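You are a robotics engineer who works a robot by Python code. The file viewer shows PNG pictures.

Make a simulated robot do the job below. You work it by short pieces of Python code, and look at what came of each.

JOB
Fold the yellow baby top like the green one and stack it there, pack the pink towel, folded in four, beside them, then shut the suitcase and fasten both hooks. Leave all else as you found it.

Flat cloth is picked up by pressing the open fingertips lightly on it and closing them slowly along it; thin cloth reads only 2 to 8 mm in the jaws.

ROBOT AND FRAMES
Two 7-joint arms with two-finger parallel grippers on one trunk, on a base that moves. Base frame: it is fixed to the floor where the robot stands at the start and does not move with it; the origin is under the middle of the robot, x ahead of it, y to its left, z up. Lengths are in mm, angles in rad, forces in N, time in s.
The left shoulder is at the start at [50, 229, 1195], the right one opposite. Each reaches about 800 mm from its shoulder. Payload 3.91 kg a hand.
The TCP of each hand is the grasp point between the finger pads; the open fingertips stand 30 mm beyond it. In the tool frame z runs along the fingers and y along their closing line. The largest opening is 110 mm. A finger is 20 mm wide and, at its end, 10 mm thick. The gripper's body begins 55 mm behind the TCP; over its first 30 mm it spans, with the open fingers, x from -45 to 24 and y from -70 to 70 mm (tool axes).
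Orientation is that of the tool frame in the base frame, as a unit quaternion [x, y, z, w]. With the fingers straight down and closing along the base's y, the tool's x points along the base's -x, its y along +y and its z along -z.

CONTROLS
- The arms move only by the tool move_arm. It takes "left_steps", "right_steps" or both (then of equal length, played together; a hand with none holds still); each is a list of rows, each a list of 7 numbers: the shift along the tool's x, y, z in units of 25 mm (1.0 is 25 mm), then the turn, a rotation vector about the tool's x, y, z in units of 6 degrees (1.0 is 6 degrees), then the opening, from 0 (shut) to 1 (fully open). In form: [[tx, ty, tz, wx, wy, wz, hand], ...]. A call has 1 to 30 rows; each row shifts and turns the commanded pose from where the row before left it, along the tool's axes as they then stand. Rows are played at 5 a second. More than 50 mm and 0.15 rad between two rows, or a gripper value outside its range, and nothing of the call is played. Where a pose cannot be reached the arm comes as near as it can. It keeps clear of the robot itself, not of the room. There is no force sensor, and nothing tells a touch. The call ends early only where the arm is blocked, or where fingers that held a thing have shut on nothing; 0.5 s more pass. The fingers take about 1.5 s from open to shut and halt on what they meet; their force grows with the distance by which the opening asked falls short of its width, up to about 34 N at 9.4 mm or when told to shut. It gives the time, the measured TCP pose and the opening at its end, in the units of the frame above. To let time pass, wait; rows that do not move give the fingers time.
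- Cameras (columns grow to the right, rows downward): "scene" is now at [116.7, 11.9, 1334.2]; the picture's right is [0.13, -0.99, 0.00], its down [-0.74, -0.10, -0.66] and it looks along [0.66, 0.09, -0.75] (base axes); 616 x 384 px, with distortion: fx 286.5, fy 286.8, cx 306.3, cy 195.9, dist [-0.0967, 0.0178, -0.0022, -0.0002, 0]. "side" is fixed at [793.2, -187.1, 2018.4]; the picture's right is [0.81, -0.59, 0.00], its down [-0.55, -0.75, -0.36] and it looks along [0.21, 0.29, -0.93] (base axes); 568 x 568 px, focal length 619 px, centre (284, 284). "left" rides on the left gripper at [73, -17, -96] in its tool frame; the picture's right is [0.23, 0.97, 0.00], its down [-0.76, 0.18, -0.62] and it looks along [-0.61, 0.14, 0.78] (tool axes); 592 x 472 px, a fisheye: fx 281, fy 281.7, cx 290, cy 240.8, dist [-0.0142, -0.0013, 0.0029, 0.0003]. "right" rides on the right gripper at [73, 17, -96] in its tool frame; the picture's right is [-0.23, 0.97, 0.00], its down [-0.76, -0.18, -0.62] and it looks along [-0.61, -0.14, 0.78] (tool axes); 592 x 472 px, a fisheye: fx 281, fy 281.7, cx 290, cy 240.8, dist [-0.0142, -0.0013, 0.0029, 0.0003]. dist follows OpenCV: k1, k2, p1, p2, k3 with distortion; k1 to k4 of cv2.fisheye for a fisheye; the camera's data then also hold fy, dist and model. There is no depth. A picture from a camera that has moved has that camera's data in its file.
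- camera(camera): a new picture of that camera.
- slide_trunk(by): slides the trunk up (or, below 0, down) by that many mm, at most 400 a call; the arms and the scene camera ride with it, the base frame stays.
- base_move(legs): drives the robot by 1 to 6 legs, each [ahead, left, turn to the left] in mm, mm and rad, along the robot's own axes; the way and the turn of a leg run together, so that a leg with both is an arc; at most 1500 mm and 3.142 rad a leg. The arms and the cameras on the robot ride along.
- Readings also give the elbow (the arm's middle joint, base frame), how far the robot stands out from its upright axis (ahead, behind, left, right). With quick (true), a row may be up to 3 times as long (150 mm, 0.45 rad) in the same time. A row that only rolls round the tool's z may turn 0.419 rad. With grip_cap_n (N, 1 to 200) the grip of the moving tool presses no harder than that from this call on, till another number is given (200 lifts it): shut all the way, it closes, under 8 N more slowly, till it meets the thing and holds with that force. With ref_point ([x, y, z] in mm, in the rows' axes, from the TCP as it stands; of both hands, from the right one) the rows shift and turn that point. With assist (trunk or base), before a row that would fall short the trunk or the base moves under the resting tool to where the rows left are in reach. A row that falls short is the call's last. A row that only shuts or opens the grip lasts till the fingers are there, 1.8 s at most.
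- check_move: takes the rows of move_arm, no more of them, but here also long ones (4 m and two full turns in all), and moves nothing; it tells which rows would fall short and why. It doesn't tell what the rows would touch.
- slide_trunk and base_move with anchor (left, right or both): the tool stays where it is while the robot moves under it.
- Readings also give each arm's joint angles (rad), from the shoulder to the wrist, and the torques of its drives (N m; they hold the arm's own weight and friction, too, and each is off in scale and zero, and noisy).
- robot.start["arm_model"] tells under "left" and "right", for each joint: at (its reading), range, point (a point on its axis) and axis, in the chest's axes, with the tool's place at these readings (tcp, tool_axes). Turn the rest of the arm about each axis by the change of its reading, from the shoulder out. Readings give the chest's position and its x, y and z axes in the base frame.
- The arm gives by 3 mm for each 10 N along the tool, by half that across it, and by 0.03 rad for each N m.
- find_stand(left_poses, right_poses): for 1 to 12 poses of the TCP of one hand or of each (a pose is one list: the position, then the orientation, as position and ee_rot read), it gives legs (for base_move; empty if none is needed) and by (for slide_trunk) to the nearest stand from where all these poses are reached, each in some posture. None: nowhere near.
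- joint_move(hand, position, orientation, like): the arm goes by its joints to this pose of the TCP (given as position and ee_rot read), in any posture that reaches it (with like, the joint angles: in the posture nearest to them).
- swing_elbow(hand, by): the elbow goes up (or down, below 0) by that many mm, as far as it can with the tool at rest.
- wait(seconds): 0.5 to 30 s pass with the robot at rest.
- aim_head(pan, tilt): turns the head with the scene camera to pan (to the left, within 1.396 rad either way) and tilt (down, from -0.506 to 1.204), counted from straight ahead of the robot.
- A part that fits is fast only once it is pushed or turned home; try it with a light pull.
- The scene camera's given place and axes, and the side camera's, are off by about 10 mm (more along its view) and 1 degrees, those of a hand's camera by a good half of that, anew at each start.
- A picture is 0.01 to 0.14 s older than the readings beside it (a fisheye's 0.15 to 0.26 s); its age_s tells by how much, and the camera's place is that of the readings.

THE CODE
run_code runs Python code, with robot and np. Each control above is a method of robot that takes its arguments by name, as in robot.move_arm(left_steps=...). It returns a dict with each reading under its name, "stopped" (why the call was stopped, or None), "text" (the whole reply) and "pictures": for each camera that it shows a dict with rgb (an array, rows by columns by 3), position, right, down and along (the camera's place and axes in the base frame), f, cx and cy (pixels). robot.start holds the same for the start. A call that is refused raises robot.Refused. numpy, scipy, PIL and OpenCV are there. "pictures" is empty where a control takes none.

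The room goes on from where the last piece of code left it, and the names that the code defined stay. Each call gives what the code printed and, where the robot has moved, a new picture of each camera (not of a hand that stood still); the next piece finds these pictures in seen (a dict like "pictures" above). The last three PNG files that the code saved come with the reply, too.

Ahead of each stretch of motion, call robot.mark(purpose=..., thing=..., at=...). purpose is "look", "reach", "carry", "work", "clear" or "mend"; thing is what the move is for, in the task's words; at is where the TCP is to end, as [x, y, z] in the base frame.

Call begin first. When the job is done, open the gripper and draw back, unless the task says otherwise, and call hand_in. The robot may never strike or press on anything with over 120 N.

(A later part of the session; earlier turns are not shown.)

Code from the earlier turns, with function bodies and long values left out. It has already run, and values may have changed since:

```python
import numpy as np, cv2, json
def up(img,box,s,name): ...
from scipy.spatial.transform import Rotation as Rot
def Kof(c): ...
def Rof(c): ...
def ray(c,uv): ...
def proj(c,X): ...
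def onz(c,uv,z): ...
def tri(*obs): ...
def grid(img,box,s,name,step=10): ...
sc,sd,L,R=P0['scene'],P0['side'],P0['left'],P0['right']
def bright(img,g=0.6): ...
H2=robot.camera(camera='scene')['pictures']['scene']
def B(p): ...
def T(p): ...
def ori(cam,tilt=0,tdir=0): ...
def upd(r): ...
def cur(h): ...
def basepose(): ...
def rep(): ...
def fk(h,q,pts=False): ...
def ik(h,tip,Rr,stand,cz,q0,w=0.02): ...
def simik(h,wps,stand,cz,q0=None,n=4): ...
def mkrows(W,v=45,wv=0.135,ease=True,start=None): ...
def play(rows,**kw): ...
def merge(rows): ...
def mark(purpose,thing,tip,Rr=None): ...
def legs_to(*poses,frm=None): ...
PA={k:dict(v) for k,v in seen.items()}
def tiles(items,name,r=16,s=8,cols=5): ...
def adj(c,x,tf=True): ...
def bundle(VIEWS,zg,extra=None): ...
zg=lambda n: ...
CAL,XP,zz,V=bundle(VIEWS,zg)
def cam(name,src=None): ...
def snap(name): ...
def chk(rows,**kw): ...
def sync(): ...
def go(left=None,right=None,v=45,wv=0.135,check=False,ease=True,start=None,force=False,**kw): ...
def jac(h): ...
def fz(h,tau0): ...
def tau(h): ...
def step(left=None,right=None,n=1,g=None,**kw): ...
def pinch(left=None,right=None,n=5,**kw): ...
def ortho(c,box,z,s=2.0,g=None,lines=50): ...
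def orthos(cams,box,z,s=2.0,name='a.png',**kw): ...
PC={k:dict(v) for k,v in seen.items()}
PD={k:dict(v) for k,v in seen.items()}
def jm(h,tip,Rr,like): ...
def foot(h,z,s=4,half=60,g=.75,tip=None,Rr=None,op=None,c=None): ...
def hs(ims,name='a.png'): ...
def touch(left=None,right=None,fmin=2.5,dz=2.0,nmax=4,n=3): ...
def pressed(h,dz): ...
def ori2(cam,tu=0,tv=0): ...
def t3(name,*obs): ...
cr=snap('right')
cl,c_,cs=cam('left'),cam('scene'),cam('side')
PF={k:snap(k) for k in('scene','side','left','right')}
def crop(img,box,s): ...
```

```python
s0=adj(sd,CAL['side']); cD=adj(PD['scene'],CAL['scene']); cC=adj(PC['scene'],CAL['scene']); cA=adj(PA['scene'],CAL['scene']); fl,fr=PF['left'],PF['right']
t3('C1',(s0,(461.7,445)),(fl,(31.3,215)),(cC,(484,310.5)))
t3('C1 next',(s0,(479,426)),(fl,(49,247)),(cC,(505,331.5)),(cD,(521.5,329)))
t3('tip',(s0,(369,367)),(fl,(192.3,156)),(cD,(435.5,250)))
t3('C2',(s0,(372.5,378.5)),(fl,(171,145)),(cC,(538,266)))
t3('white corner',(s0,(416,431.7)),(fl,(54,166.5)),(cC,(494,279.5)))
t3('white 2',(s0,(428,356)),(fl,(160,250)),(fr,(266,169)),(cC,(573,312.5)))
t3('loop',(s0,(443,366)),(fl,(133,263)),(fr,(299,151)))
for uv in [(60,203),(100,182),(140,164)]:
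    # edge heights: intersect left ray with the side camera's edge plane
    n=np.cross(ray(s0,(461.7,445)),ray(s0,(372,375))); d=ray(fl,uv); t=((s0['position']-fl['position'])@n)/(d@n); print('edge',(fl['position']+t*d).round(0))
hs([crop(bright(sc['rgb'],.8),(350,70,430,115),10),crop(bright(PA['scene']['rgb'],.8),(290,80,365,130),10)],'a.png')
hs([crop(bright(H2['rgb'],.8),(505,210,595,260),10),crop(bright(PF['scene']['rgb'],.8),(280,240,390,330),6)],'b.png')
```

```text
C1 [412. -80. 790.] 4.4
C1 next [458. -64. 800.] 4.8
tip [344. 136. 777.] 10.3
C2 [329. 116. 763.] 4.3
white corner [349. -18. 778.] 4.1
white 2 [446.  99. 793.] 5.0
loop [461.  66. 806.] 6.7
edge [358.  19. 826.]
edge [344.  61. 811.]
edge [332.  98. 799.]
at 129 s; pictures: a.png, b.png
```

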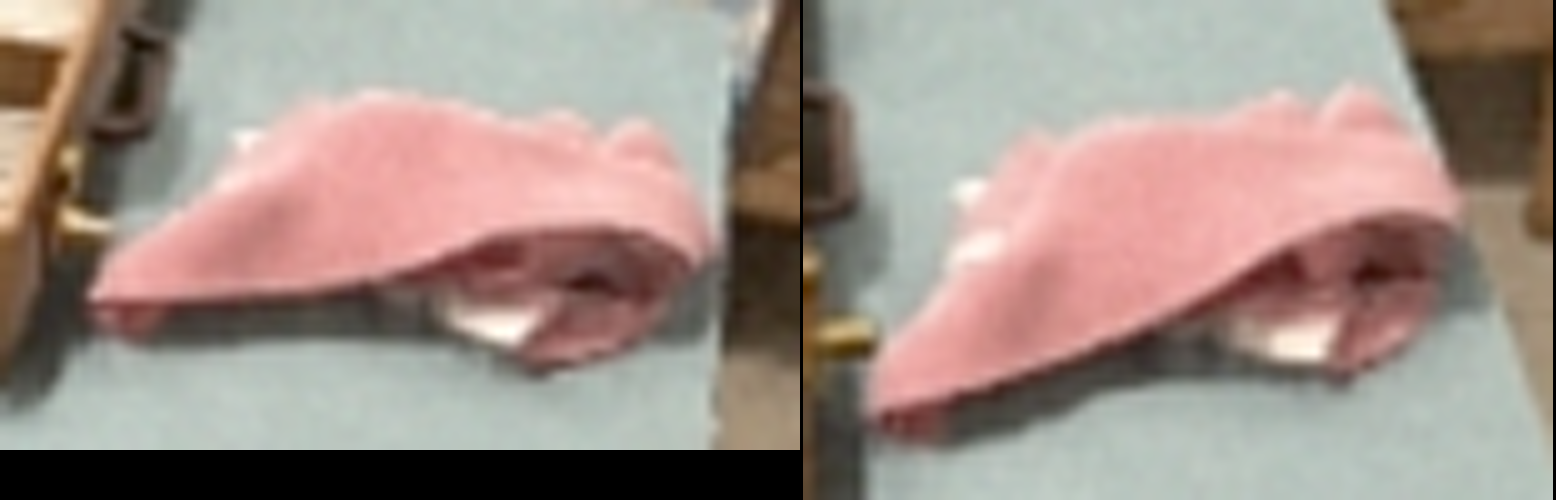

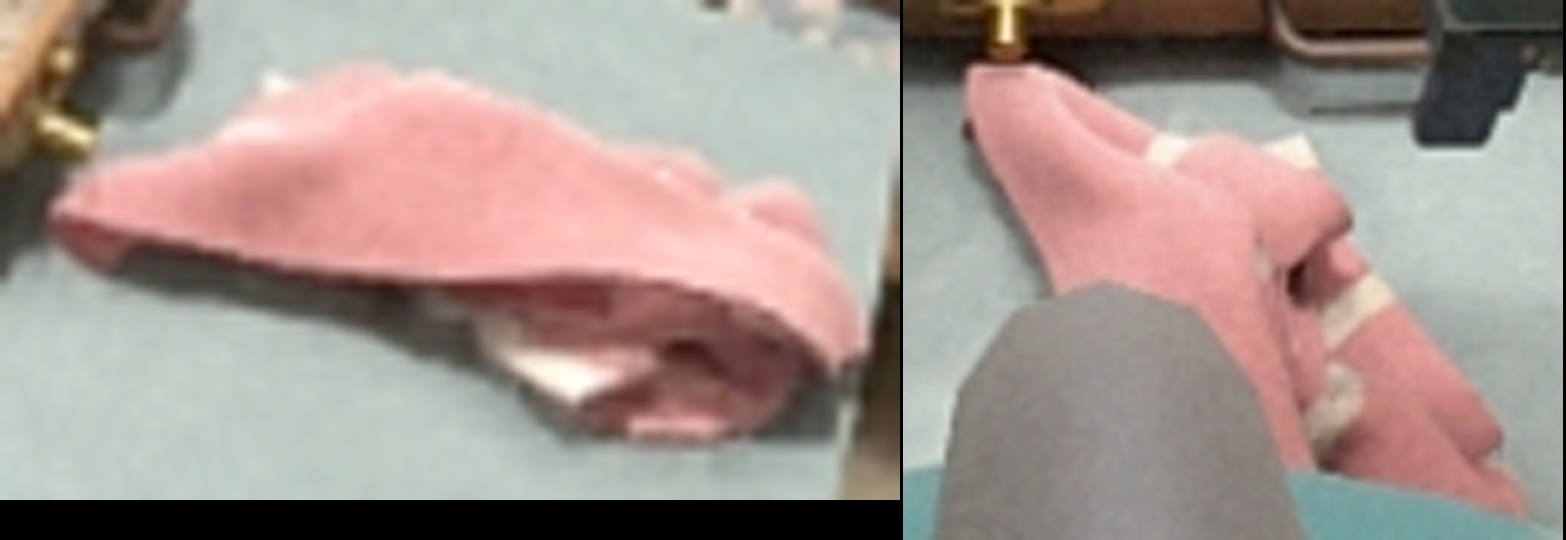

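```python
def oriz(zdir,xhint):
    z=np.array(zdir,float); z/=np.linalg.norm(z); x=np.array(xhint,float); x-=z*(x@z); x/=np.linalg.norm(x)
    return Rot.from_matrix(np.c_[x,np.cross(z,x),z])
for SC in [(30,-300,90),(60,-330,90),(0,-330,90)]:
    print(SC); u0,v0,_=basepose()
    st=cur('right')[0]+[SC[0]-u0,SC[1]-v0,0]
    simik('right',[(st,ori(0)),((300,0,900),ori(0,30,90)),((400,-90,880),ori(0,65,90)),((416,-125,802),ori(0,85,90)),((416,-65,800),ori(0,85,90)),((380,20,950),ori(0,70,100)),((200,150,1150),ori(0,65,130)),((130,120,1260),ori(0,70,160))],SC,1195)
```

```text
(30, -300, 90)
r [134.  55. 901.] err 0 0 q [ 1.35  0.65 -1.59  2.1   1.34 -1.53 -0.11] elb [ 430.    3. 1138.] wr [ 134.   55. 1121.] ext 338
r [300   0 900] err 50 3 q [ 0.89  1.46 -1.48  2.48  0.58 -1.08 -0.3 ] elb [ 565. -206. 1161.] wr [ 318.  -61. 1068.] ext 235
r [400 -90 880] err 0 0 q [ 0.32  1.73 -2.02  2.37 -1.43 -1.29  0.88] elb [ 568. -268. 1221.] wr [ 400. -289.  973.] ext 266
r [ 416 -125  802] err 0 0 q [ 0.1   1.23 -2.    1.77 -1.56 -1.83  1.04] elb [ 545. -246. 1074.] wr [ 416. -344.  821.] ext 416
r [416 -65 800] err 0 0 q [ 0.22  1.26 -1.94  1.81 -1.5  -1.67  1.05] elb [ 549. -233. 1084.] wr [ 416. -284.  819.] ext 409
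r [380  20 950] err 0 0 q [ 0.32  1.9  -1.53  2.46 -1.29 -0.89  1.09] elb [ 559. -275. 1273.] wr [ 416. -184. 1025.] ext 241
r [ 200  150 1150] err 0 0 q [-0.3   1.91  0.38  2.39 -1.94  0.32  2.97] elb [ 549. -200. 1294.] wr [ 329.   -3. 1243.] ext 261
r [ 130  120 1260] err 0 0 q [-0.78  1.95  1.17  2.11 -0.58  0.6   2.17] elb [ 541. -152. 1282.] wr [ 324.   49. 1335.] ext 337
(60, -330, 90)
r [164.  25. 901.] err 0 0 q [ 1.35  0.65 -1.59  2.1   1.34 -1.53 -0.11] elb [ 460.  -27. 1138.] wr [ 164.   25. 1121.] ext 338
r [300   0 900] err 32 2 q [ 1.03  1.26 -1.55  2.48  0.59 -1.28 -0.2 ] elb [ 578. -182. 1136.] wr [ 303.  -76. 1078.] ext 235
r [400 -90 880] err 0 0 q [ 0.48  1.65 -2.08  2.44 -1.29 -1.26  0.73] elb [ 599. -293. 1198.] wr [ 400. -289.  973.] ext 248
r [ 416 -125  802] err 0 0 q [ 0.23  1.19 -2.07  1.85 -1.51 -1.79  0.95] elb [ 570. -259. 1065.] wr [ 416. -344.  821.] ext 400
r [416 -65 800] err 0 0 q [ 0.35  1.21 -2.01  1.86 -1.43 -1.64  0.96] elb [ 572. -245. 1073.] wr [ 416. -284.  819.] ext 397
r [380  20 950] err 2 0 q [ 0.53  1.78 -1.58  2.48 -1.06 -0.82  0.85] elb [ 596. -303. 1233.] wr [ 417. -183. 1024.] ext 235
r [ 200  150 1150] err 0 0 q [ 1.31  1.22 -1.09  2.31 -1.98  0.76  2.81] elb [ 575. -160. 1172.] wr [ 328.   -3. 1243.] ext 284
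r [ 130  120 1260] err 0 0 q [ 1.37  0.95 -0.82  2.01 -1.23  0.94  2.63] elb [ 533.  -90. 1170.] wr [ 324.   49. 1335.] ext 360
(0, -330, 90)
r [104.  25. 901.] err 0 0 q [ 1.35  0.65 -1.59  2.1   1.34 -1.53 -0.11] elb [ 400.  -27. 1138.] wr [ 104.   25. 1121.] ext 338
r [300   0 900] err 21 1 q [ 1.08  1.55 -1.62  2.48  0.64 -1.02 -0.37] elb [ 539. -258. 1182.] wr [ 310.  -90. 1083.] ext 235
r [400 -90 880] err 0 0 q [ 0.56  1.82 -2.09  2.32 -1.41 -1.09  0.97] elb [ 534. -320. 1240.] wr [ 400. -289.  973.] ext 280
r [ 416 -125  802] err 0 0 q [ 0.26  1.28 -2.09  1.74 -1.5  -1.77  1.14] elb [ 521. -262. 1091.] wr [ 416. -344.  821.] ext 423
r [416 -65 800] err 0 0 q [ 0.38  1.3  -2.03  1.76 -1.46 -1.61  1.14] elb [ 523. -252. 1098.] wr [ 416. -284.  819.] ext 420
r [380  20 950] err 0 0 q [ 0.49  1.91 -1.55  2.36 -1.29 -0.73  1.19] elb [ 528. -319. 1269.] wr [ 416. -184. 1025.] ext 270
r [ 200  150 1150] err 0 0 q [ 1.27  1.42 -1.07  2.25 -1.68  0.64  2.49] elb [ 533. -215. 1185.] wr [ 328.   -3. 1243.] ext 298
r [ 130  120 1260] err 0 0 q [ 1.37  1.13 -0.84  1.97 -0.99  0.96  2.4 ] elb [ 503. -135. 1179.] wr [ 324.   49. 1335.] ext 370
at 129 s; pictures: none, as the robot has not moved
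```

```python
rC=adj(PC['right'],CAL['right'])
t3('handle bottom',(cC,(330.5,52)),(rC,(72,317)))
print(onz(rC,(43,375),1100),onz(rC,(43,375),1050))
SC=(80,-370,90); u0,v0,_=basepose(); st=cur('right')[0]+[SC[0]-u0,SC[1]-v0,0]
simik('right',[(st,ori(0)),((330,-10,890),ori(0,5,90)),((450,-80,865),ori(0,25,90)),((450,-120,820),ori(0,55,90)),((416,-125,802),ori(0,85,90)),((416,-65,800),ori(0,85,90)),((390,10,900),ori(0,60,100)),((250,120,1050),ori(0,50,130)),((200,100,1150),ori(0,55,150)),((200,80,1260),ori(0,70,160))],SC,1195)
simik('left',[((0,140,884),ori(180,10,0)),((50,80,880),ori(180,60,20)),((-20,80,1100),ori(180,60,20)),((-60,80,1260),ori(180,70,20))],SC,1195)
```

```text
handle bottom [-422. -265.  935.] 0.7
[-534.92 -284.94 1100.  ] [-245.82 -246.99 1050.  ]
r [184. -15. 901.] err 0 0 q [ 1.35  0.65 -1.59  2.1   1.34 -1.53 -0.11] elb [ 480.  -67. 1138.] wr [ 184.  -15. 1121.] ext 338
r [330 -10 890] err 0 0 q [ 1.33  1.16 -1.62  2.23  1.25 -1.38 -0.46] elb [ 585. -181. 1160.] wr [ 330.  -29. 1109.] ext 304
r [450 -80 865] err 0 0 q [ 1.19  1.83 -1.87  2.46  0.67 -0.8  -0.59] elb [ 614. -378. 1212.] wr [ 450. -173. 1064.] ext 242
r [ 450 -120  820] err 0 0 q [ 0.86  1.65 -2.32  2.3  -1.11 -0.99  0.74] elb [ 619. -338. 1192.] wr [ 450. -300.  946.] ext 287
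r [ 416 -125  802] err 0 0 q [ 0.47  1.13 -2.23  1.89 -1.4  -1.78  0.9 ] elb [ 583. -264. 1059.] wr [ 416. -344.  821.] ext 390
r [416 -65 800] err 0 0 q [ 0.59  1.13 -2.18  1.88 -1.31 -1.63  0.92] elb [ 583. -249. 1067.] wr [ 416. -284.  819.] ext 392
r [390  10 900] err 0 0 q [ 0.88  1.62 -1.79  2.39 -0.6  -0.7   0.5 ] elb [ 620. -319. 1188.] wr [ 423. -178. 1010.] ext 260
r [ 250  120 1050] err 0 0 q [ 1.42  1.22 -1.41  2.19  1.25 -0.78 -0.49] elb [ 593. -196. 1179.] wr [ 358.   -9. 1191.] ext 315
r [ 200  100 1150] err 0 0 q [ 1.51  1.13 -1.22  2.08  1.79 -0.89 -0.63] elb [ 581. -171. 1193.] wr [ 356.   10. 1276.] ext 343
r [ 200   80 1260] err 0 0 q [ 1.5   1.15 -1.    1.98  2.19 -0.89 -0.76] elb [ 585. -177. 1196.] wr [ 394.    9. 1335.] ext 368
l [  0 140 884] err 0 0 q [ 1.27  0.47 -1.42  1.45  1.4  -1.4  -0.62] elb [-273.  -47. 1113.] wr [ -38.  140. 1101.] ext 482
l [ 50  80 880] err 0 0 q [ 0.76  0.84 -1.24  1.88  1.46 -0.45 -0.91] elb [-367. -163. 1039.] wr [-129.   15.  990.] ext 393
l [ -20   80 1100] err 0 0 q [ 1.1   1.1  -0.96  2.1   1.83 -0.84 -0.75] elb [-418. -177. 1135.] wr [-199.   15. 1210.] ext 339
l [ -60   80 1260] err 0 0 q [ 1.29  1.12 -0.74  1.96  2.14 -1.01 -0.75] elb [-423. -176. 1169.] wr [-254.    9. 1335.] ext 373
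at 129 s; pictures: none, as the robot has not moved
```

```python
mark('reach','pink towel: front corner',(416,-65,800),ori(0,85,90))
r=upd(robot.base_move(legs=legs_to((95,-370,90)))); rep()
W=[((335,-12,892),ori(0,4,90),42),((455,-85,865),ori(0,24,90),38),((455,-125,820),ori(0,55,90),34),((418,-128,802),ori(0,85,90),32)]
if go(None,W,check=True): go(None,W); rep()
r=upd(robot.aim_head(pan=-0.45,tilt=0.95))
```

```text
t 132.0 stopped None base [ 102.5 -367.8   89.6] chest z 1195.0 out [540.0, 300.0, 440.0, 460.0]
  left tip [ 25.2 122.1 884. ] open 35.8 cam az 179 z [ 0.18  0.1  -0.98] elbow [-271.  -54. 1112.]
     q [ 1.25  0.54 -1.45  1.65  1.29 -1.35 -0.48] tau [13.3  -1.61  7.18  1.05  0.14 -0.06  0.07]
  right tip [204.8 -14.6 900.1] open 42.4 cam az -0 z [ 0.   -0.01 -1.  ] elbow [ 499.  -67. 1137.]
     q [ 1.35  0.64 -1.59  2.09  1.35 -1.53 -0.11] tau [ 9.86  0.56  6.75 -0.38  0.16  0.07 -0.06]
rows 17 every row is in reach
t 135.9 stopped None base [ 102.3 -368.    89.6] chest z 1195.5 out [540.0, 300.0, 440.0, 570.0]
  left tip [ 24.6 121.9 884.1] open 35.8 cam az 179 z [ 0.18  0.1  -0.98] elbow [-271.  -54. 1112.]
     q [ 1.25  0.54 -1.45  1.65  1.29 -1.34 -0.48] tau [12.85 -1.54  7.07  1.27  0.13  0.02  0.06]
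  right tip [ 417.  -128.7  802.2] open 33.4 cam az 0 z [-0.    1.   -0.09] elbow [ 594. -258. 1047.]
     q [ 0.48  1.08 -2.26  1.91 -1.38 -1.81  0.85] tau [ 0.75  6.4   0.58  1.56 -0.6  -0.72  0.02]
at 137 s; pictures: scene, right, left, side
```

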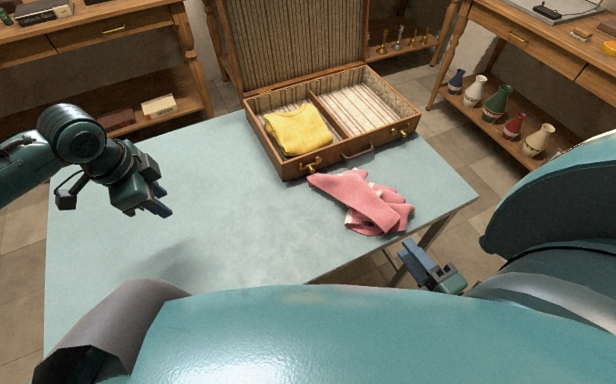

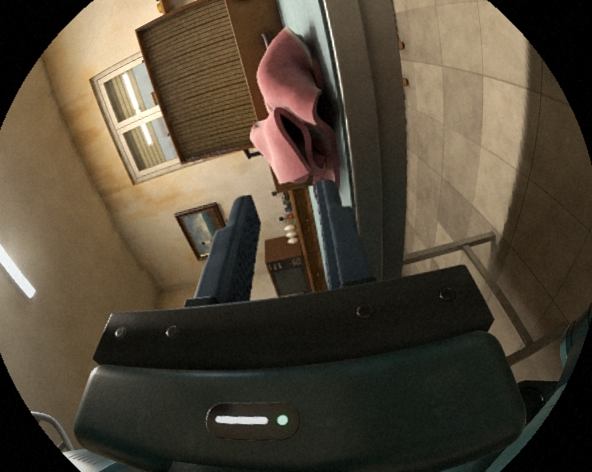

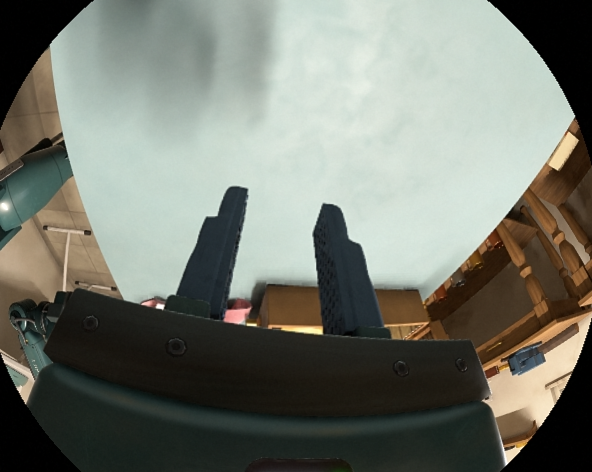

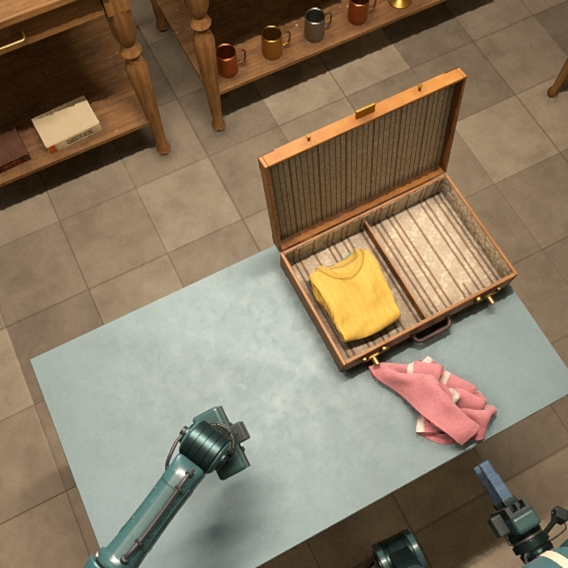

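```python
cr,c_,cs=cam('right'),cam('scene'),cam('side')
grid(bright(cr['rgb'],.7),(220,20,370,230),5,'a.png'); grid(c_['rgb'],(300,160,470,290),6,'b.png')
print(proj(cr,(412,-80,790)),proj(c_,(412,-80,790)))
p,Rr,g=cur('right'); print('tips in side',[proj(cs,p+Rr.apply([x,-g/2,0])).round(1) for x in(-9,9)],'scene',[proj(c_,p+Rr.apply([x,y*g/2,0])).round(1) for y in(-1,1) for x in(-9,9)])
grid(cs['rgb'],(430,410,520,500),10,'c.png',5)
```

```text
[298.79 170.46] [385.75 232.17]
tips in side [array([479.5, 467.5]), array([487.5, 462.9])] scene [array([401.3, 245.1]), array([408.6, 241.3]), array([397.8, 253.4]), array([404.8, 249.7])]
at 137 s; pictures: a.png, b.png, c.png
```

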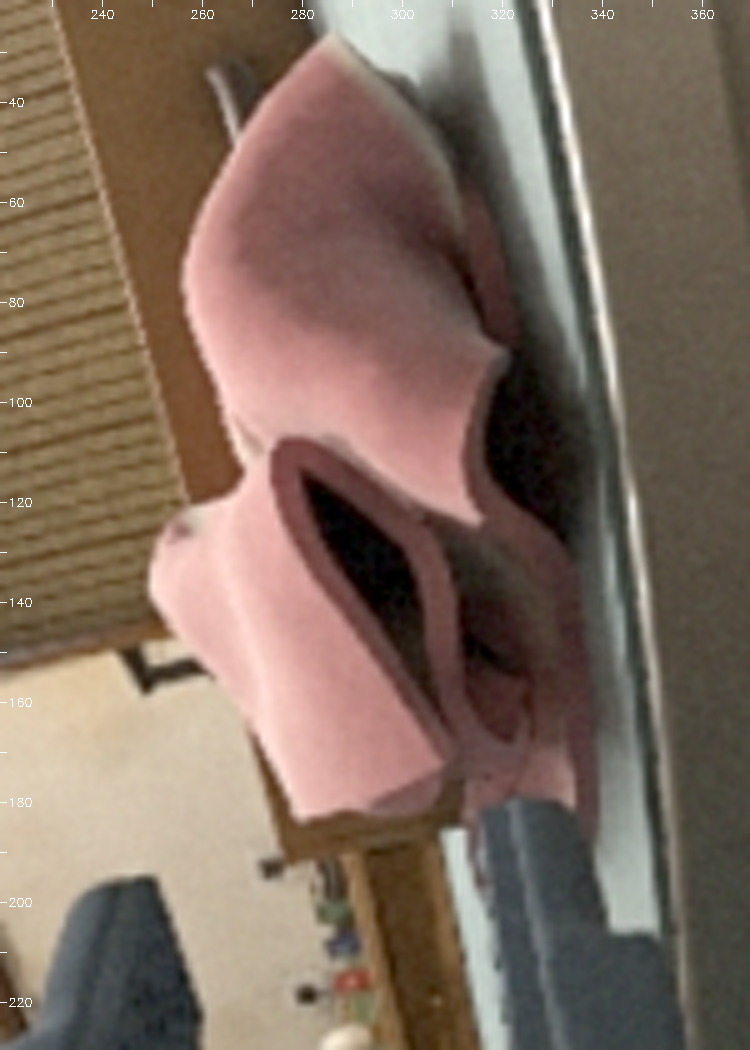

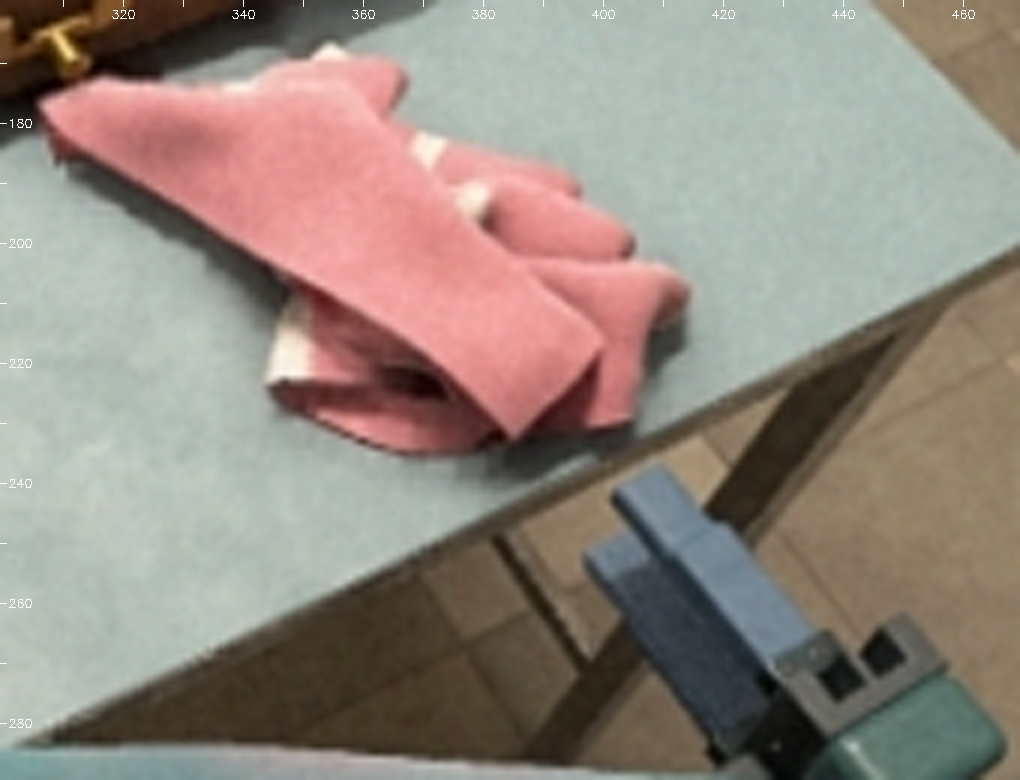

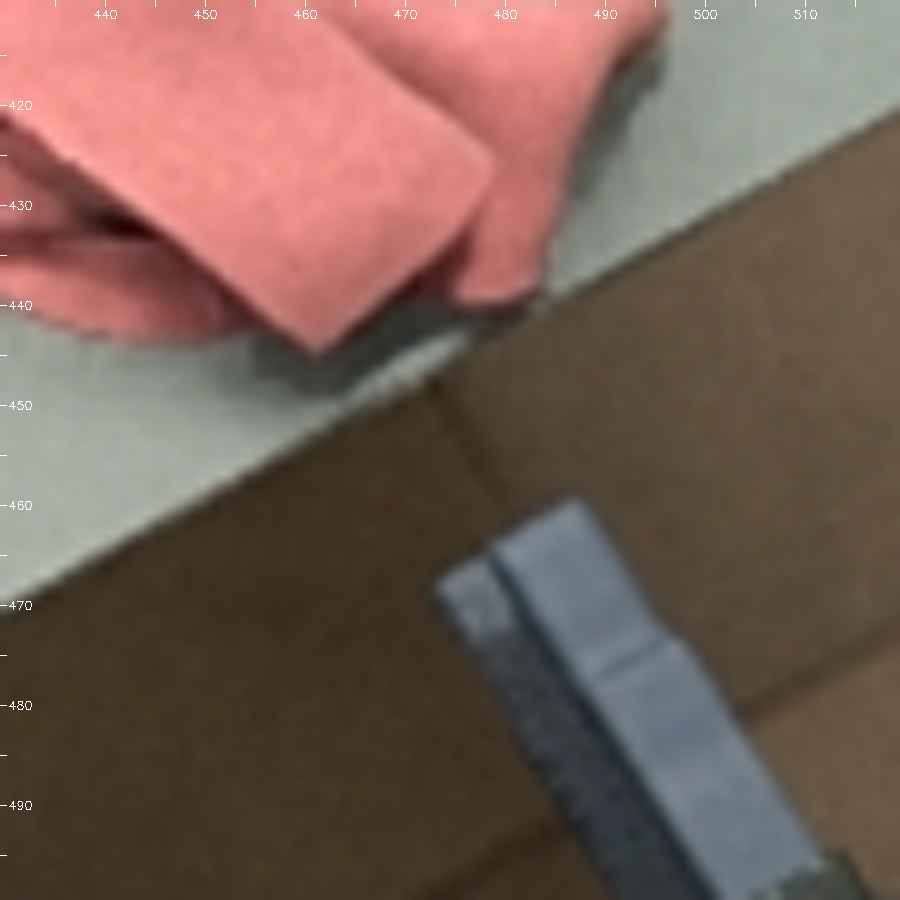

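```python
C1=t3('C1',(cr,(308.5,172)),(c_,(385,232.5)),(cs,(461.2,445)))
t3('loop',(cr,(275,108)),(c_,(399.5,218.5)),(cs,(479,426.5)))
t3('other flap',(cr,(316,124)),(cs,(475.5,439.5)))
t3('other flap2',(cr,(321,90)),(cs,(483,439)),(c_,(405,229.5)))
for uv in [(308.5,172),(280,183),(310,150),(316,172),(324,165),(335,170)]:
    d=ray(cr,uv); print(uv,[(cr['position']+d*(v-cr['position'][1])/d[1]).round(0) for v in(-80,-70,-60,-50,-40)])
print('table edge',[ (cr['position']+ray(cr,uv)*(-88-cr['position'][1])/ray(cr,uv)[1]).round(0) for uv in [(346,130),(353,190)]])
```

```text
C1 [411. -79. 784.] 2.3
loop [457. -66. 795.] 1.1
other flap [444. -82. 773.] 1.2
other flap2 [464. -87. 766.] 2.2
(308.5, 172) [array([409., -80., 784.]), array([405., -70., 783.]), array([400., -60., 782.]), array([396., -50., 782.]), array([391., -40., 781.])]
(280, 183) [array([406., -80., 805.]), array([401., -70., 805.]), array([396., -60., 806.]), array([392., -50., 806.]), array([387., -40., 807.])]
(310, 150) [array([425., -80., 780.]), array([421., -70., 779.]), array([418., -60., 778.]), array([414., -50., 777.]), array([410., -40., 776.])]
(316, 172) [array([408., -80., 778.]), array([403., -70., 778.]), array([399., -60., 777.]), array([394., -50., 776.]), array([389., -40., 775.])]
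(324, 165) [array([412., -80., 772.]), array([407., -70., 771.]), array([403., -60., 769.]), array([399., -50., 768.]), array([394., -40., 767.])]
(335, 170) [array([406., -80., 765.]), array([402., -70., 763.]), array([397., -60., 761.]), array([392., -50., 760.]), array([388., -40., 758.])]
table edge [array([437., -88., 755.]), array([392., -88., 755.])]
at 137 s; pictures: none, as the robot has not moved
```

```python
R85=ori(0,87,90)
go(None,[((414,-98,795),R85,36),((413,-70,793),R85,36),((413,-64,799),R85,33),((413,-62,800),R85,24)],v=14)
pinch(None,(0,0,0),n=2); rep()
cr=snap('right'); grid(bright(cr['rgb'],.7),(200,20,400,260),4,'a.png')
```

```text
t 149.2 stopped None base [ 102.3 -368.    89.6] chest z 1194.9 out [540.0, 300.0, 440.0, 570.0]
  left tip [ 24.7 122.  884.1] open 35.8 cam az 179 z [ 0.18  0.1  -0.98] elbow [-271.  -54. 1112.]
     q [ 1.25  0.54 -1.45  1.65  1.29 -1.35 -0.48] tau [13.15 -1.12  7.1   1.25  0.14  0.03  0.04]
  right tip [413.7 -61.4 800.4] open 4.2 cam az -0 z [ 0.    1.   -0.05] elbow [ 597. -261. 1050.]
     q [ 0.45  1.1  -2.    1.87 -1.36 -1.61  0.85] tau [ 1.56  6.81  2.17  1.45 -0.54 -0.73  0.01]
at 149 s; pictures: scene, right, side, a.png
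```

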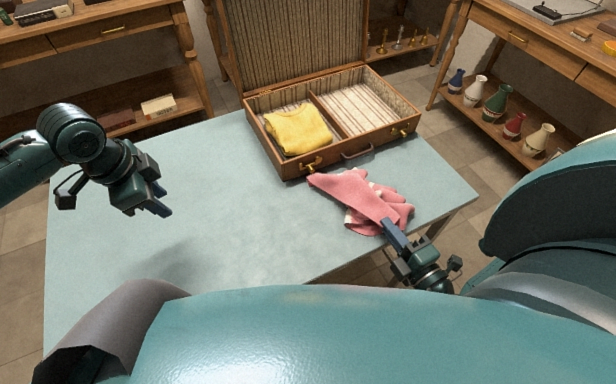

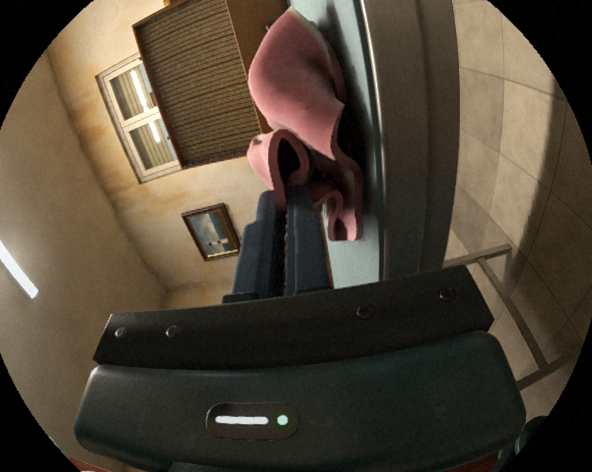

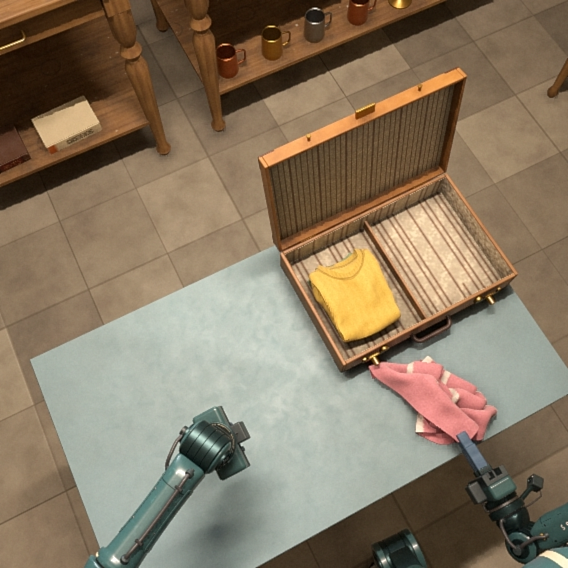

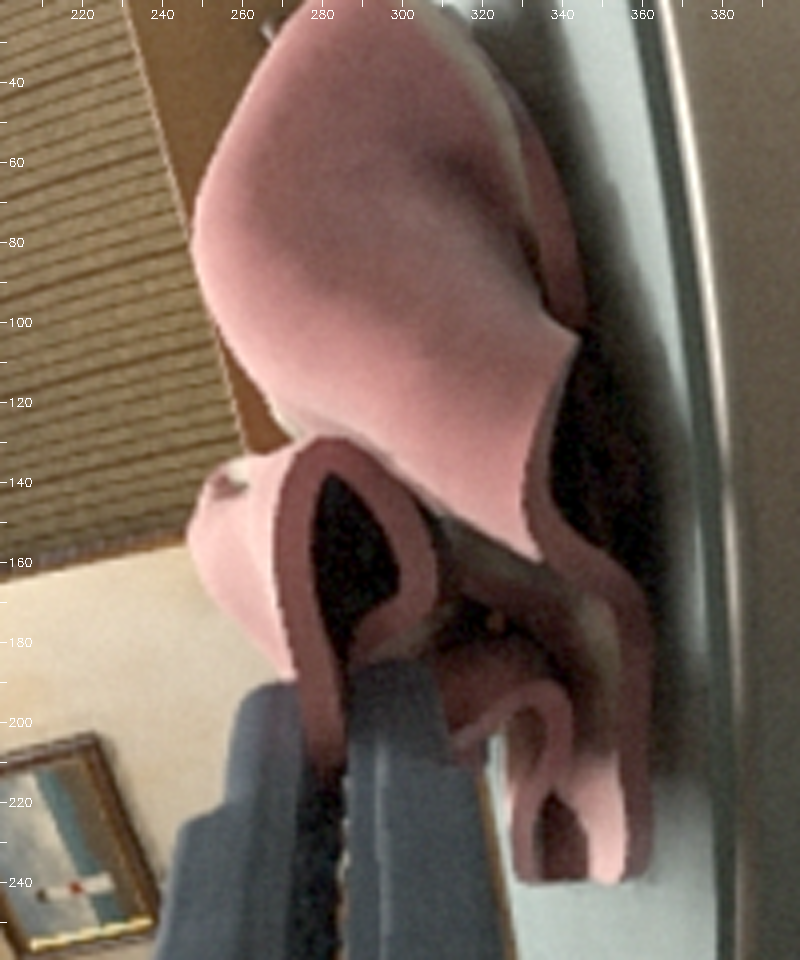

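```python
mark('carry','pink towel: lift by its corner',(250,60,1060),ori(0,50,130))
W=[((410,-40,850),ori(0,75,92),0),((370,10,930),ori(0,58,103),0),((290,45,1020),ori(0,50,125),0)]
if go(None,W,v=30,check=True): go(None,W,v=30)
rep(); r=upd(robot.aim_head(pan=-0.15,tilt=0.75))
```

```text
rows 11 right hand would fall short: row 7, 8, 9, 10, 11 (row 7: joint 4 at its end (1 is at the shoulder); short by 20.0 mm and 0.052 rad; another posture of the arm reaches the last pose; with assist the robot looks for a place from which the rows are in reach)
t 149.2 stopped None base [ 102.3 -368.    89.6] chest z 1194.9 out [540.0, 300.0, 440.0, 570.0]
  left tip [ 24.7 122.  884.1] open 35.8 cam az 179 z [ 0.18  0.1  -0.98] elbow [-271.  -54. 1112.]
     q [ 1.25  0.54 -1.45  1.65  1.29 -1.35 -0.48] tau [13.15 -1.12  7.1   1.25  0.14  0.03  0.04]
  right tip [413.7 -61.4 800.4] open 4.2 cam az -0 z [ 0.    1.   -0.05] elbow [ 597. -261. 1050.]
     q [ 0.45  1.1  -2.    1.87 -1.36 -1.61  0.85] tau [ 1.56  6.81  2.17  1.45 -0.54 -0.73  0.01]
at 150 s; pictures: scene, side
```

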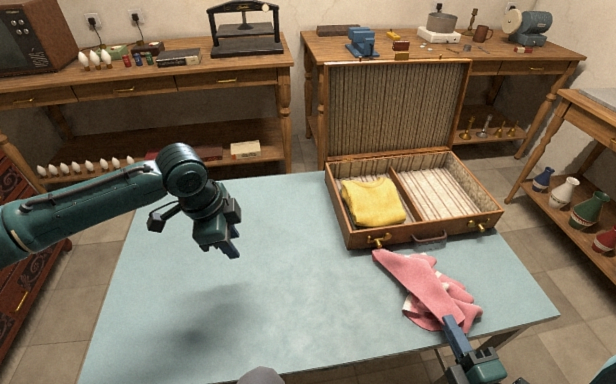

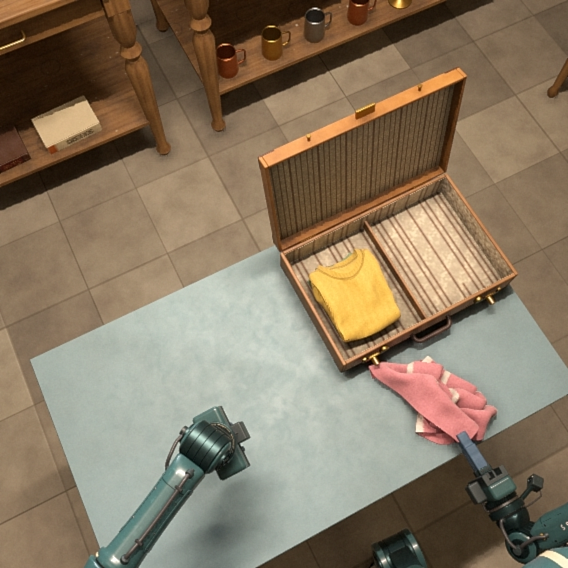

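```python
W=[((410,-15,850),ori(0,72,95),0),((380,60,920),ori(0,52,115),0),((290,90,1010),ori(0,45,140),0)]
if go(None,W,v=30,check=True): go(None,W,v=30)
rep()
```

```text
rows 12 every row is in reach
t 153.5 stopped None base [ 102.3 -368.    89.6] chest z 1195.5 out [540.0, 300.0, 440.0, 590.0]
  left tip [ 24.8 122.  884. ] open 35.8 cam az 179 z [ 0.18  0.1  -0.98] elbow [-271.  -54. 1112.]
     q [ 1.25  0.54 -1.45  1.65  1.29 -1.34 -0.48] tau [13.07 -1.06  7.16  1.34  0.12  0.03  0.02]
  right tip [ 287.9   89.4 1009.4] open 4.2 cam az 10 z [-0.54  0.46 -0.71] elbow [ 622. -220. 1180.]
     q [ 1.41  1.3  -1.5   2.17  1.48 -0.74 -0.71] tau [ 6.76  0.94  7.26 -1.23  0.12  0.79  0.02]
at 154 s; pictures: scene, right, side
```

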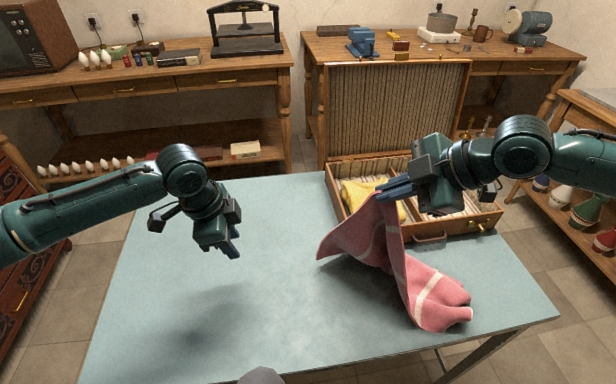

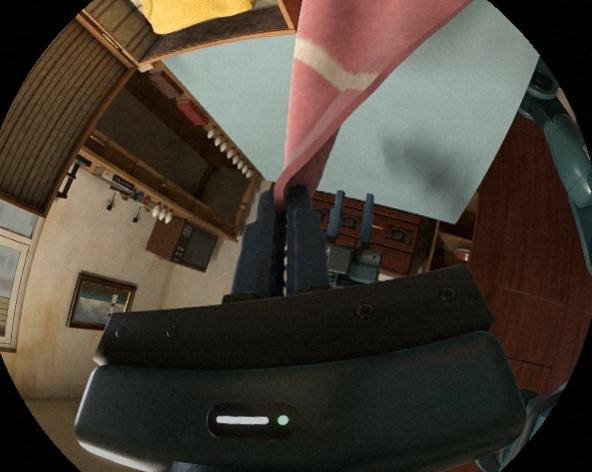

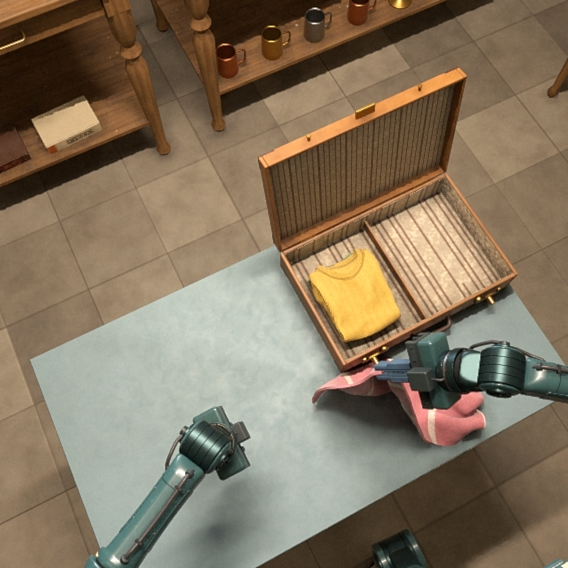

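```python
cr,c_,cs=cam('right'),cam('scene'),cam('side'); cl=snap('left')
grid(bright(c_['rgb'],.8),(305,170,485,340),6,'a.png'); grid(bright(cs['rgb'],.8),(300,340,500,460),5,'b.png'); grid(bright(cl['rgb'],.8),(120,220,400,340),4,'c.png')
t3('C2',(c_,(316,260)),(cs,(313,403)))
```

```text
C2 [192. 126. 791.] 0.2
at 155 s; pictures: a.png, b.png, c.png
```

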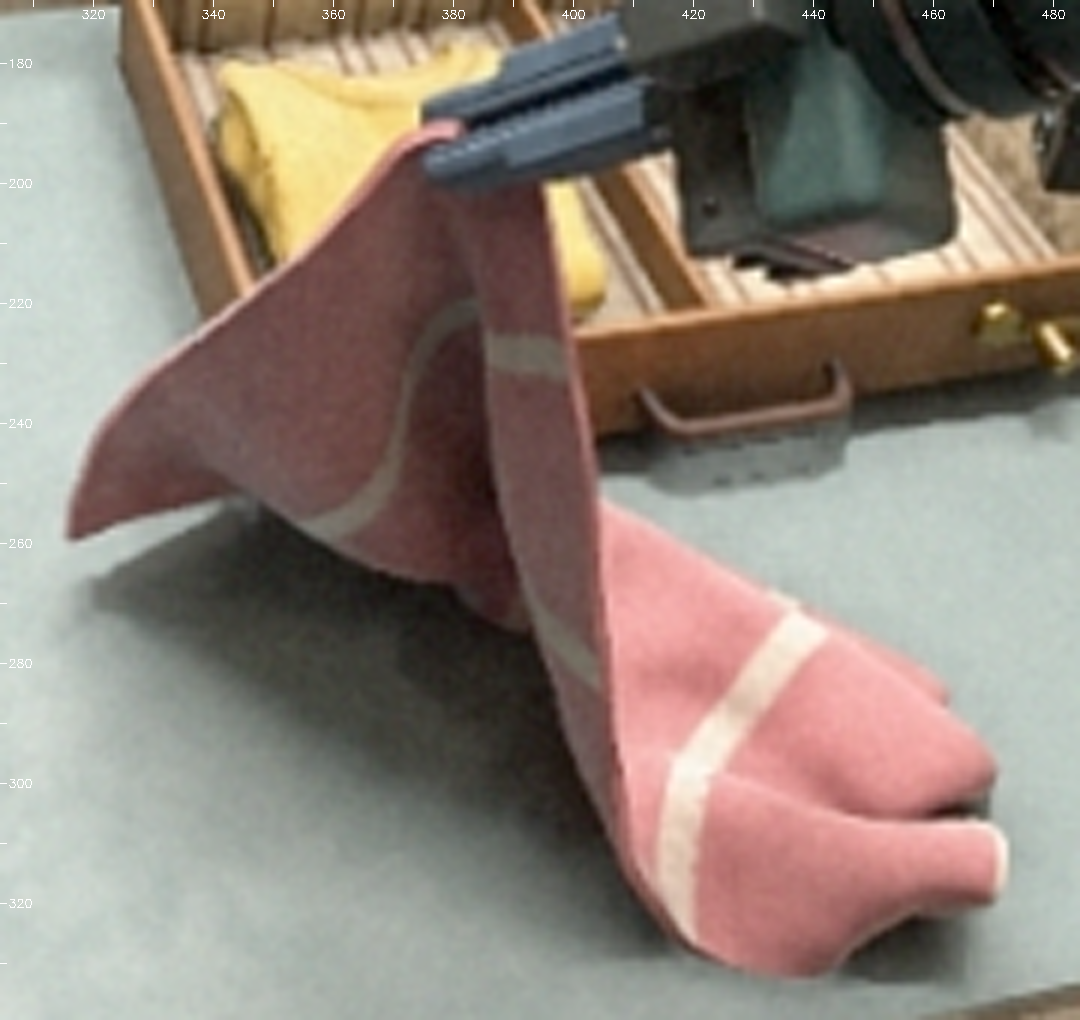

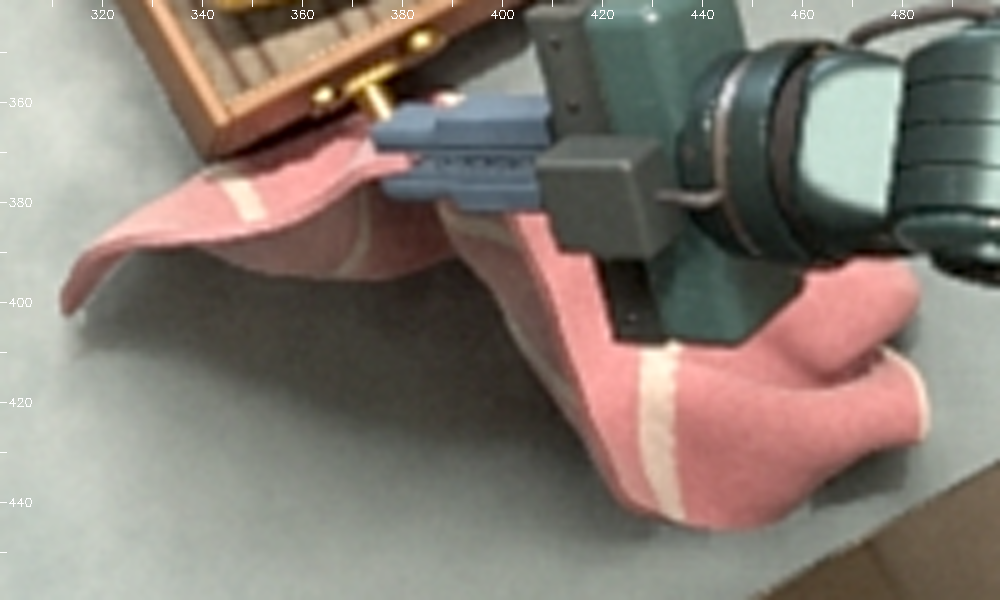

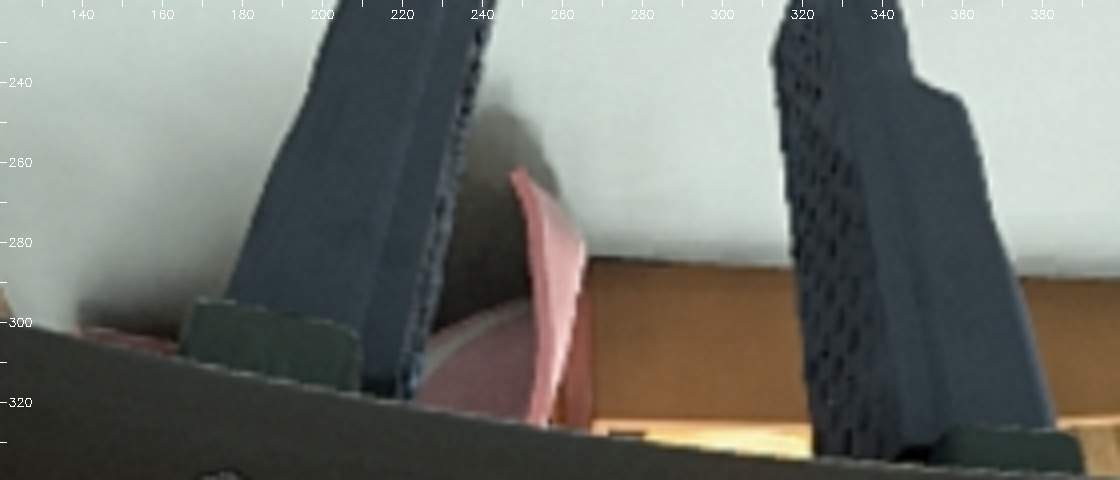

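```python
t3('C2',(c_,(316,259)),(cs,(312.8,402.5)),(cl,(248.5,262)))
mark('reach','pink towel: second corner',(210,131,800),ori(180,68,10))
W=[((100,120,850),ori(180,40,10),40),((158,121,815),ori(180,68,8),42)]
go(W,None); rep()
cl=snap('left'); grid(bright(cl['rgb'],.8),(180,100,400,330),4,'a.png')
```

```text
C2 [191. 124. 796.] 2.6
t 157.2 stopped None base [ 102.3 -368.    89.6] chest z 1195.5 out [530.0, 300.0, 400.0, 590.0]
  left tip [157.4 120.8 815.1] open 41.8 cam az 167 z [ 0.92  0.13 -0.37] elbow [-228. -136.  963.]
     q [ 0.62  0.38 -1.02  1.28  1.91 -0.71 -1.52] tau [11.14 -1.62  5.24  4.63  0.71  0.01  0.05]
  right tip [ 288.1   89.4 1009.2] open 4.2 cam az 10 z [-0.54  0.46 -0.71] elbow [ 623. -221. 1180.]
     q [ 1.41  1.3  -1.5   2.17  1.48 -0.74 -0.71] tau [ 6.98  0.78  7.24 -1.23  0.09  0.83  0.01]
at 157 s; pictures: scene, left, side, a.png
```

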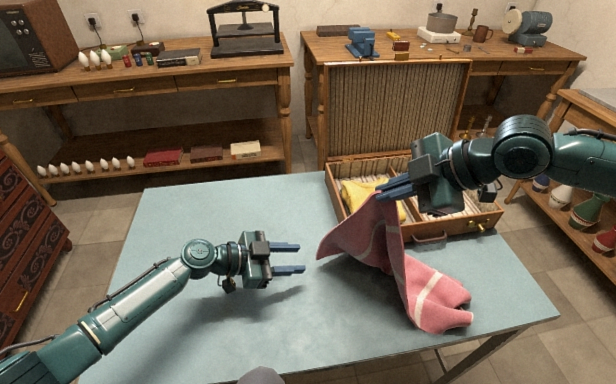

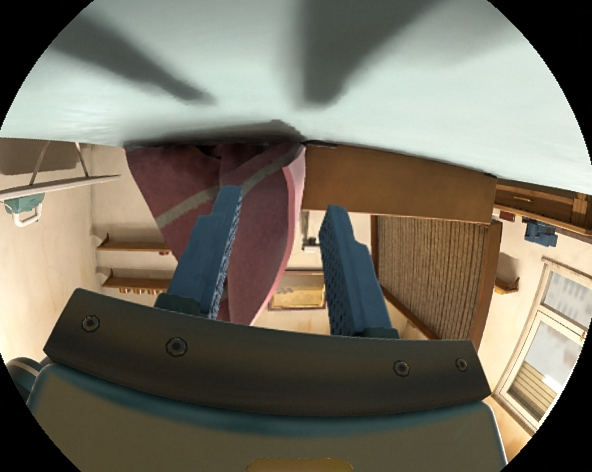

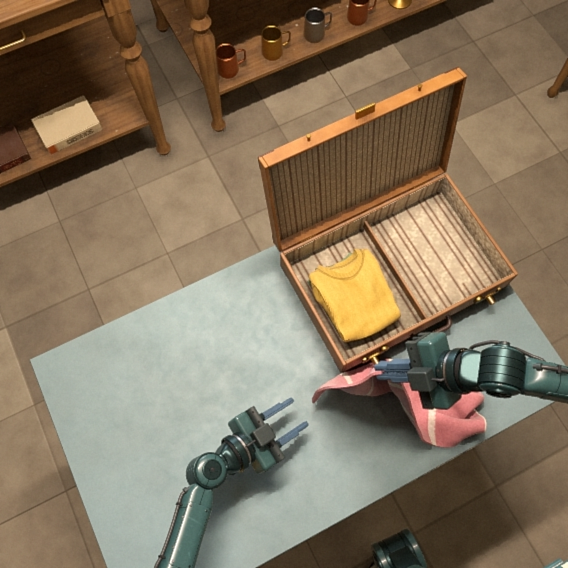

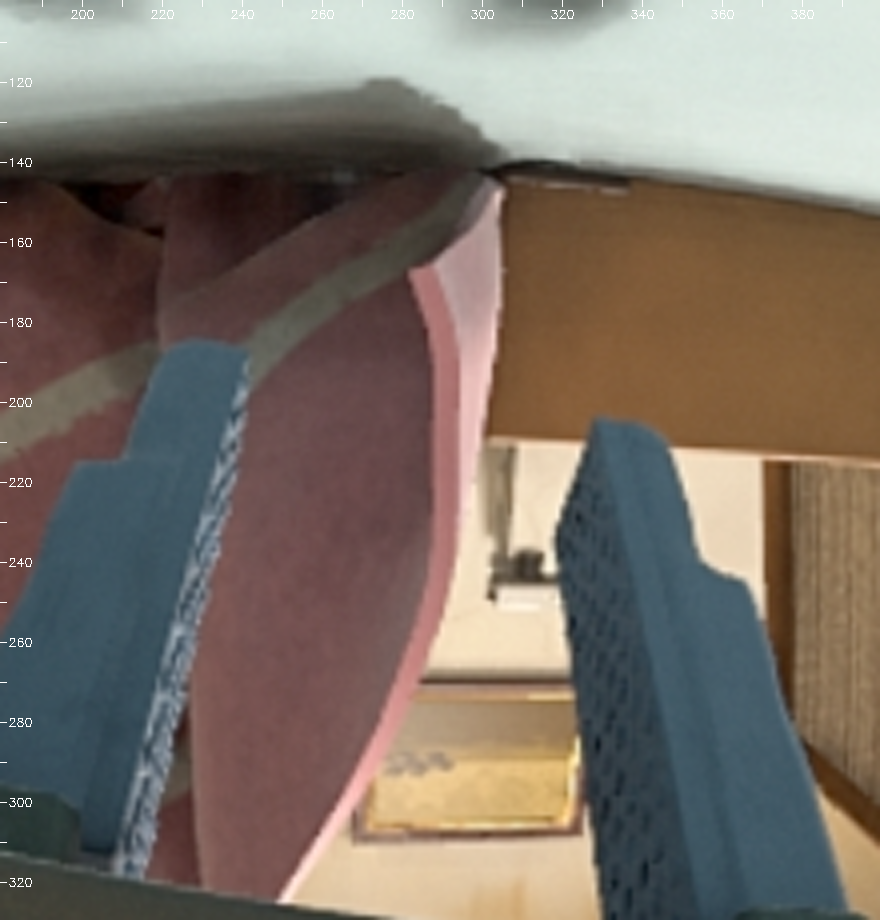

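```python
t3('C2',(cam('scene'),(316,259)),(cam('side'),(312.8,402.5)),(cam('left'),(285,166)))
pr,Rr_,_=cur('right')
go([((185,126,816),ori(180,66,12),42),((211,131,814),ori(180,66,15),42)],[(pr+[0,0,12],Rr_,0),(pr+[0,0,15],Rr_,0)],v=16); rep()
cl=snap('left'); hs([crop(bright(cl['rgb'],.8),(180,100,400,330),3),crop(snap('scene')['rgb'],(280,220,360,290),9),crop(snap('side')['rgb'],(285,370,355,440),9)])
```

```text
C2 [192. 127. 793.] 0.4
t 158.6 stopped None base [ 102.3 -368.    89.6] chest z 1195.5 out [540.0, 300.0, 370.0, 590.0]
  left tip [211.8 131.3 814.3] open 41.8 cam az 162 z [ 0.88  0.23 -0.41] elbow [-199. -118.  967.]
     q [ 0.69  0.29 -1.15  1.27  1.72 -0.49 -1.35] tau [11.87 -3.06  5.56  4.38  0.64  0.14 -0.01]
  right tip [ 288.2   89.4 1024.3] open 4.2 cam az 10 z [-0.54  0.45 -0.71] elbow [ 622. -220. 1184.]
     q [ 1.44  1.3  -1.47  2.17  1.53 -0.78 -0.71] tau [ 7.52  1.21  7.54 -1.39  0.12  0.75 -0.06]
at 159 s; pictures: scene, right, left, side
```

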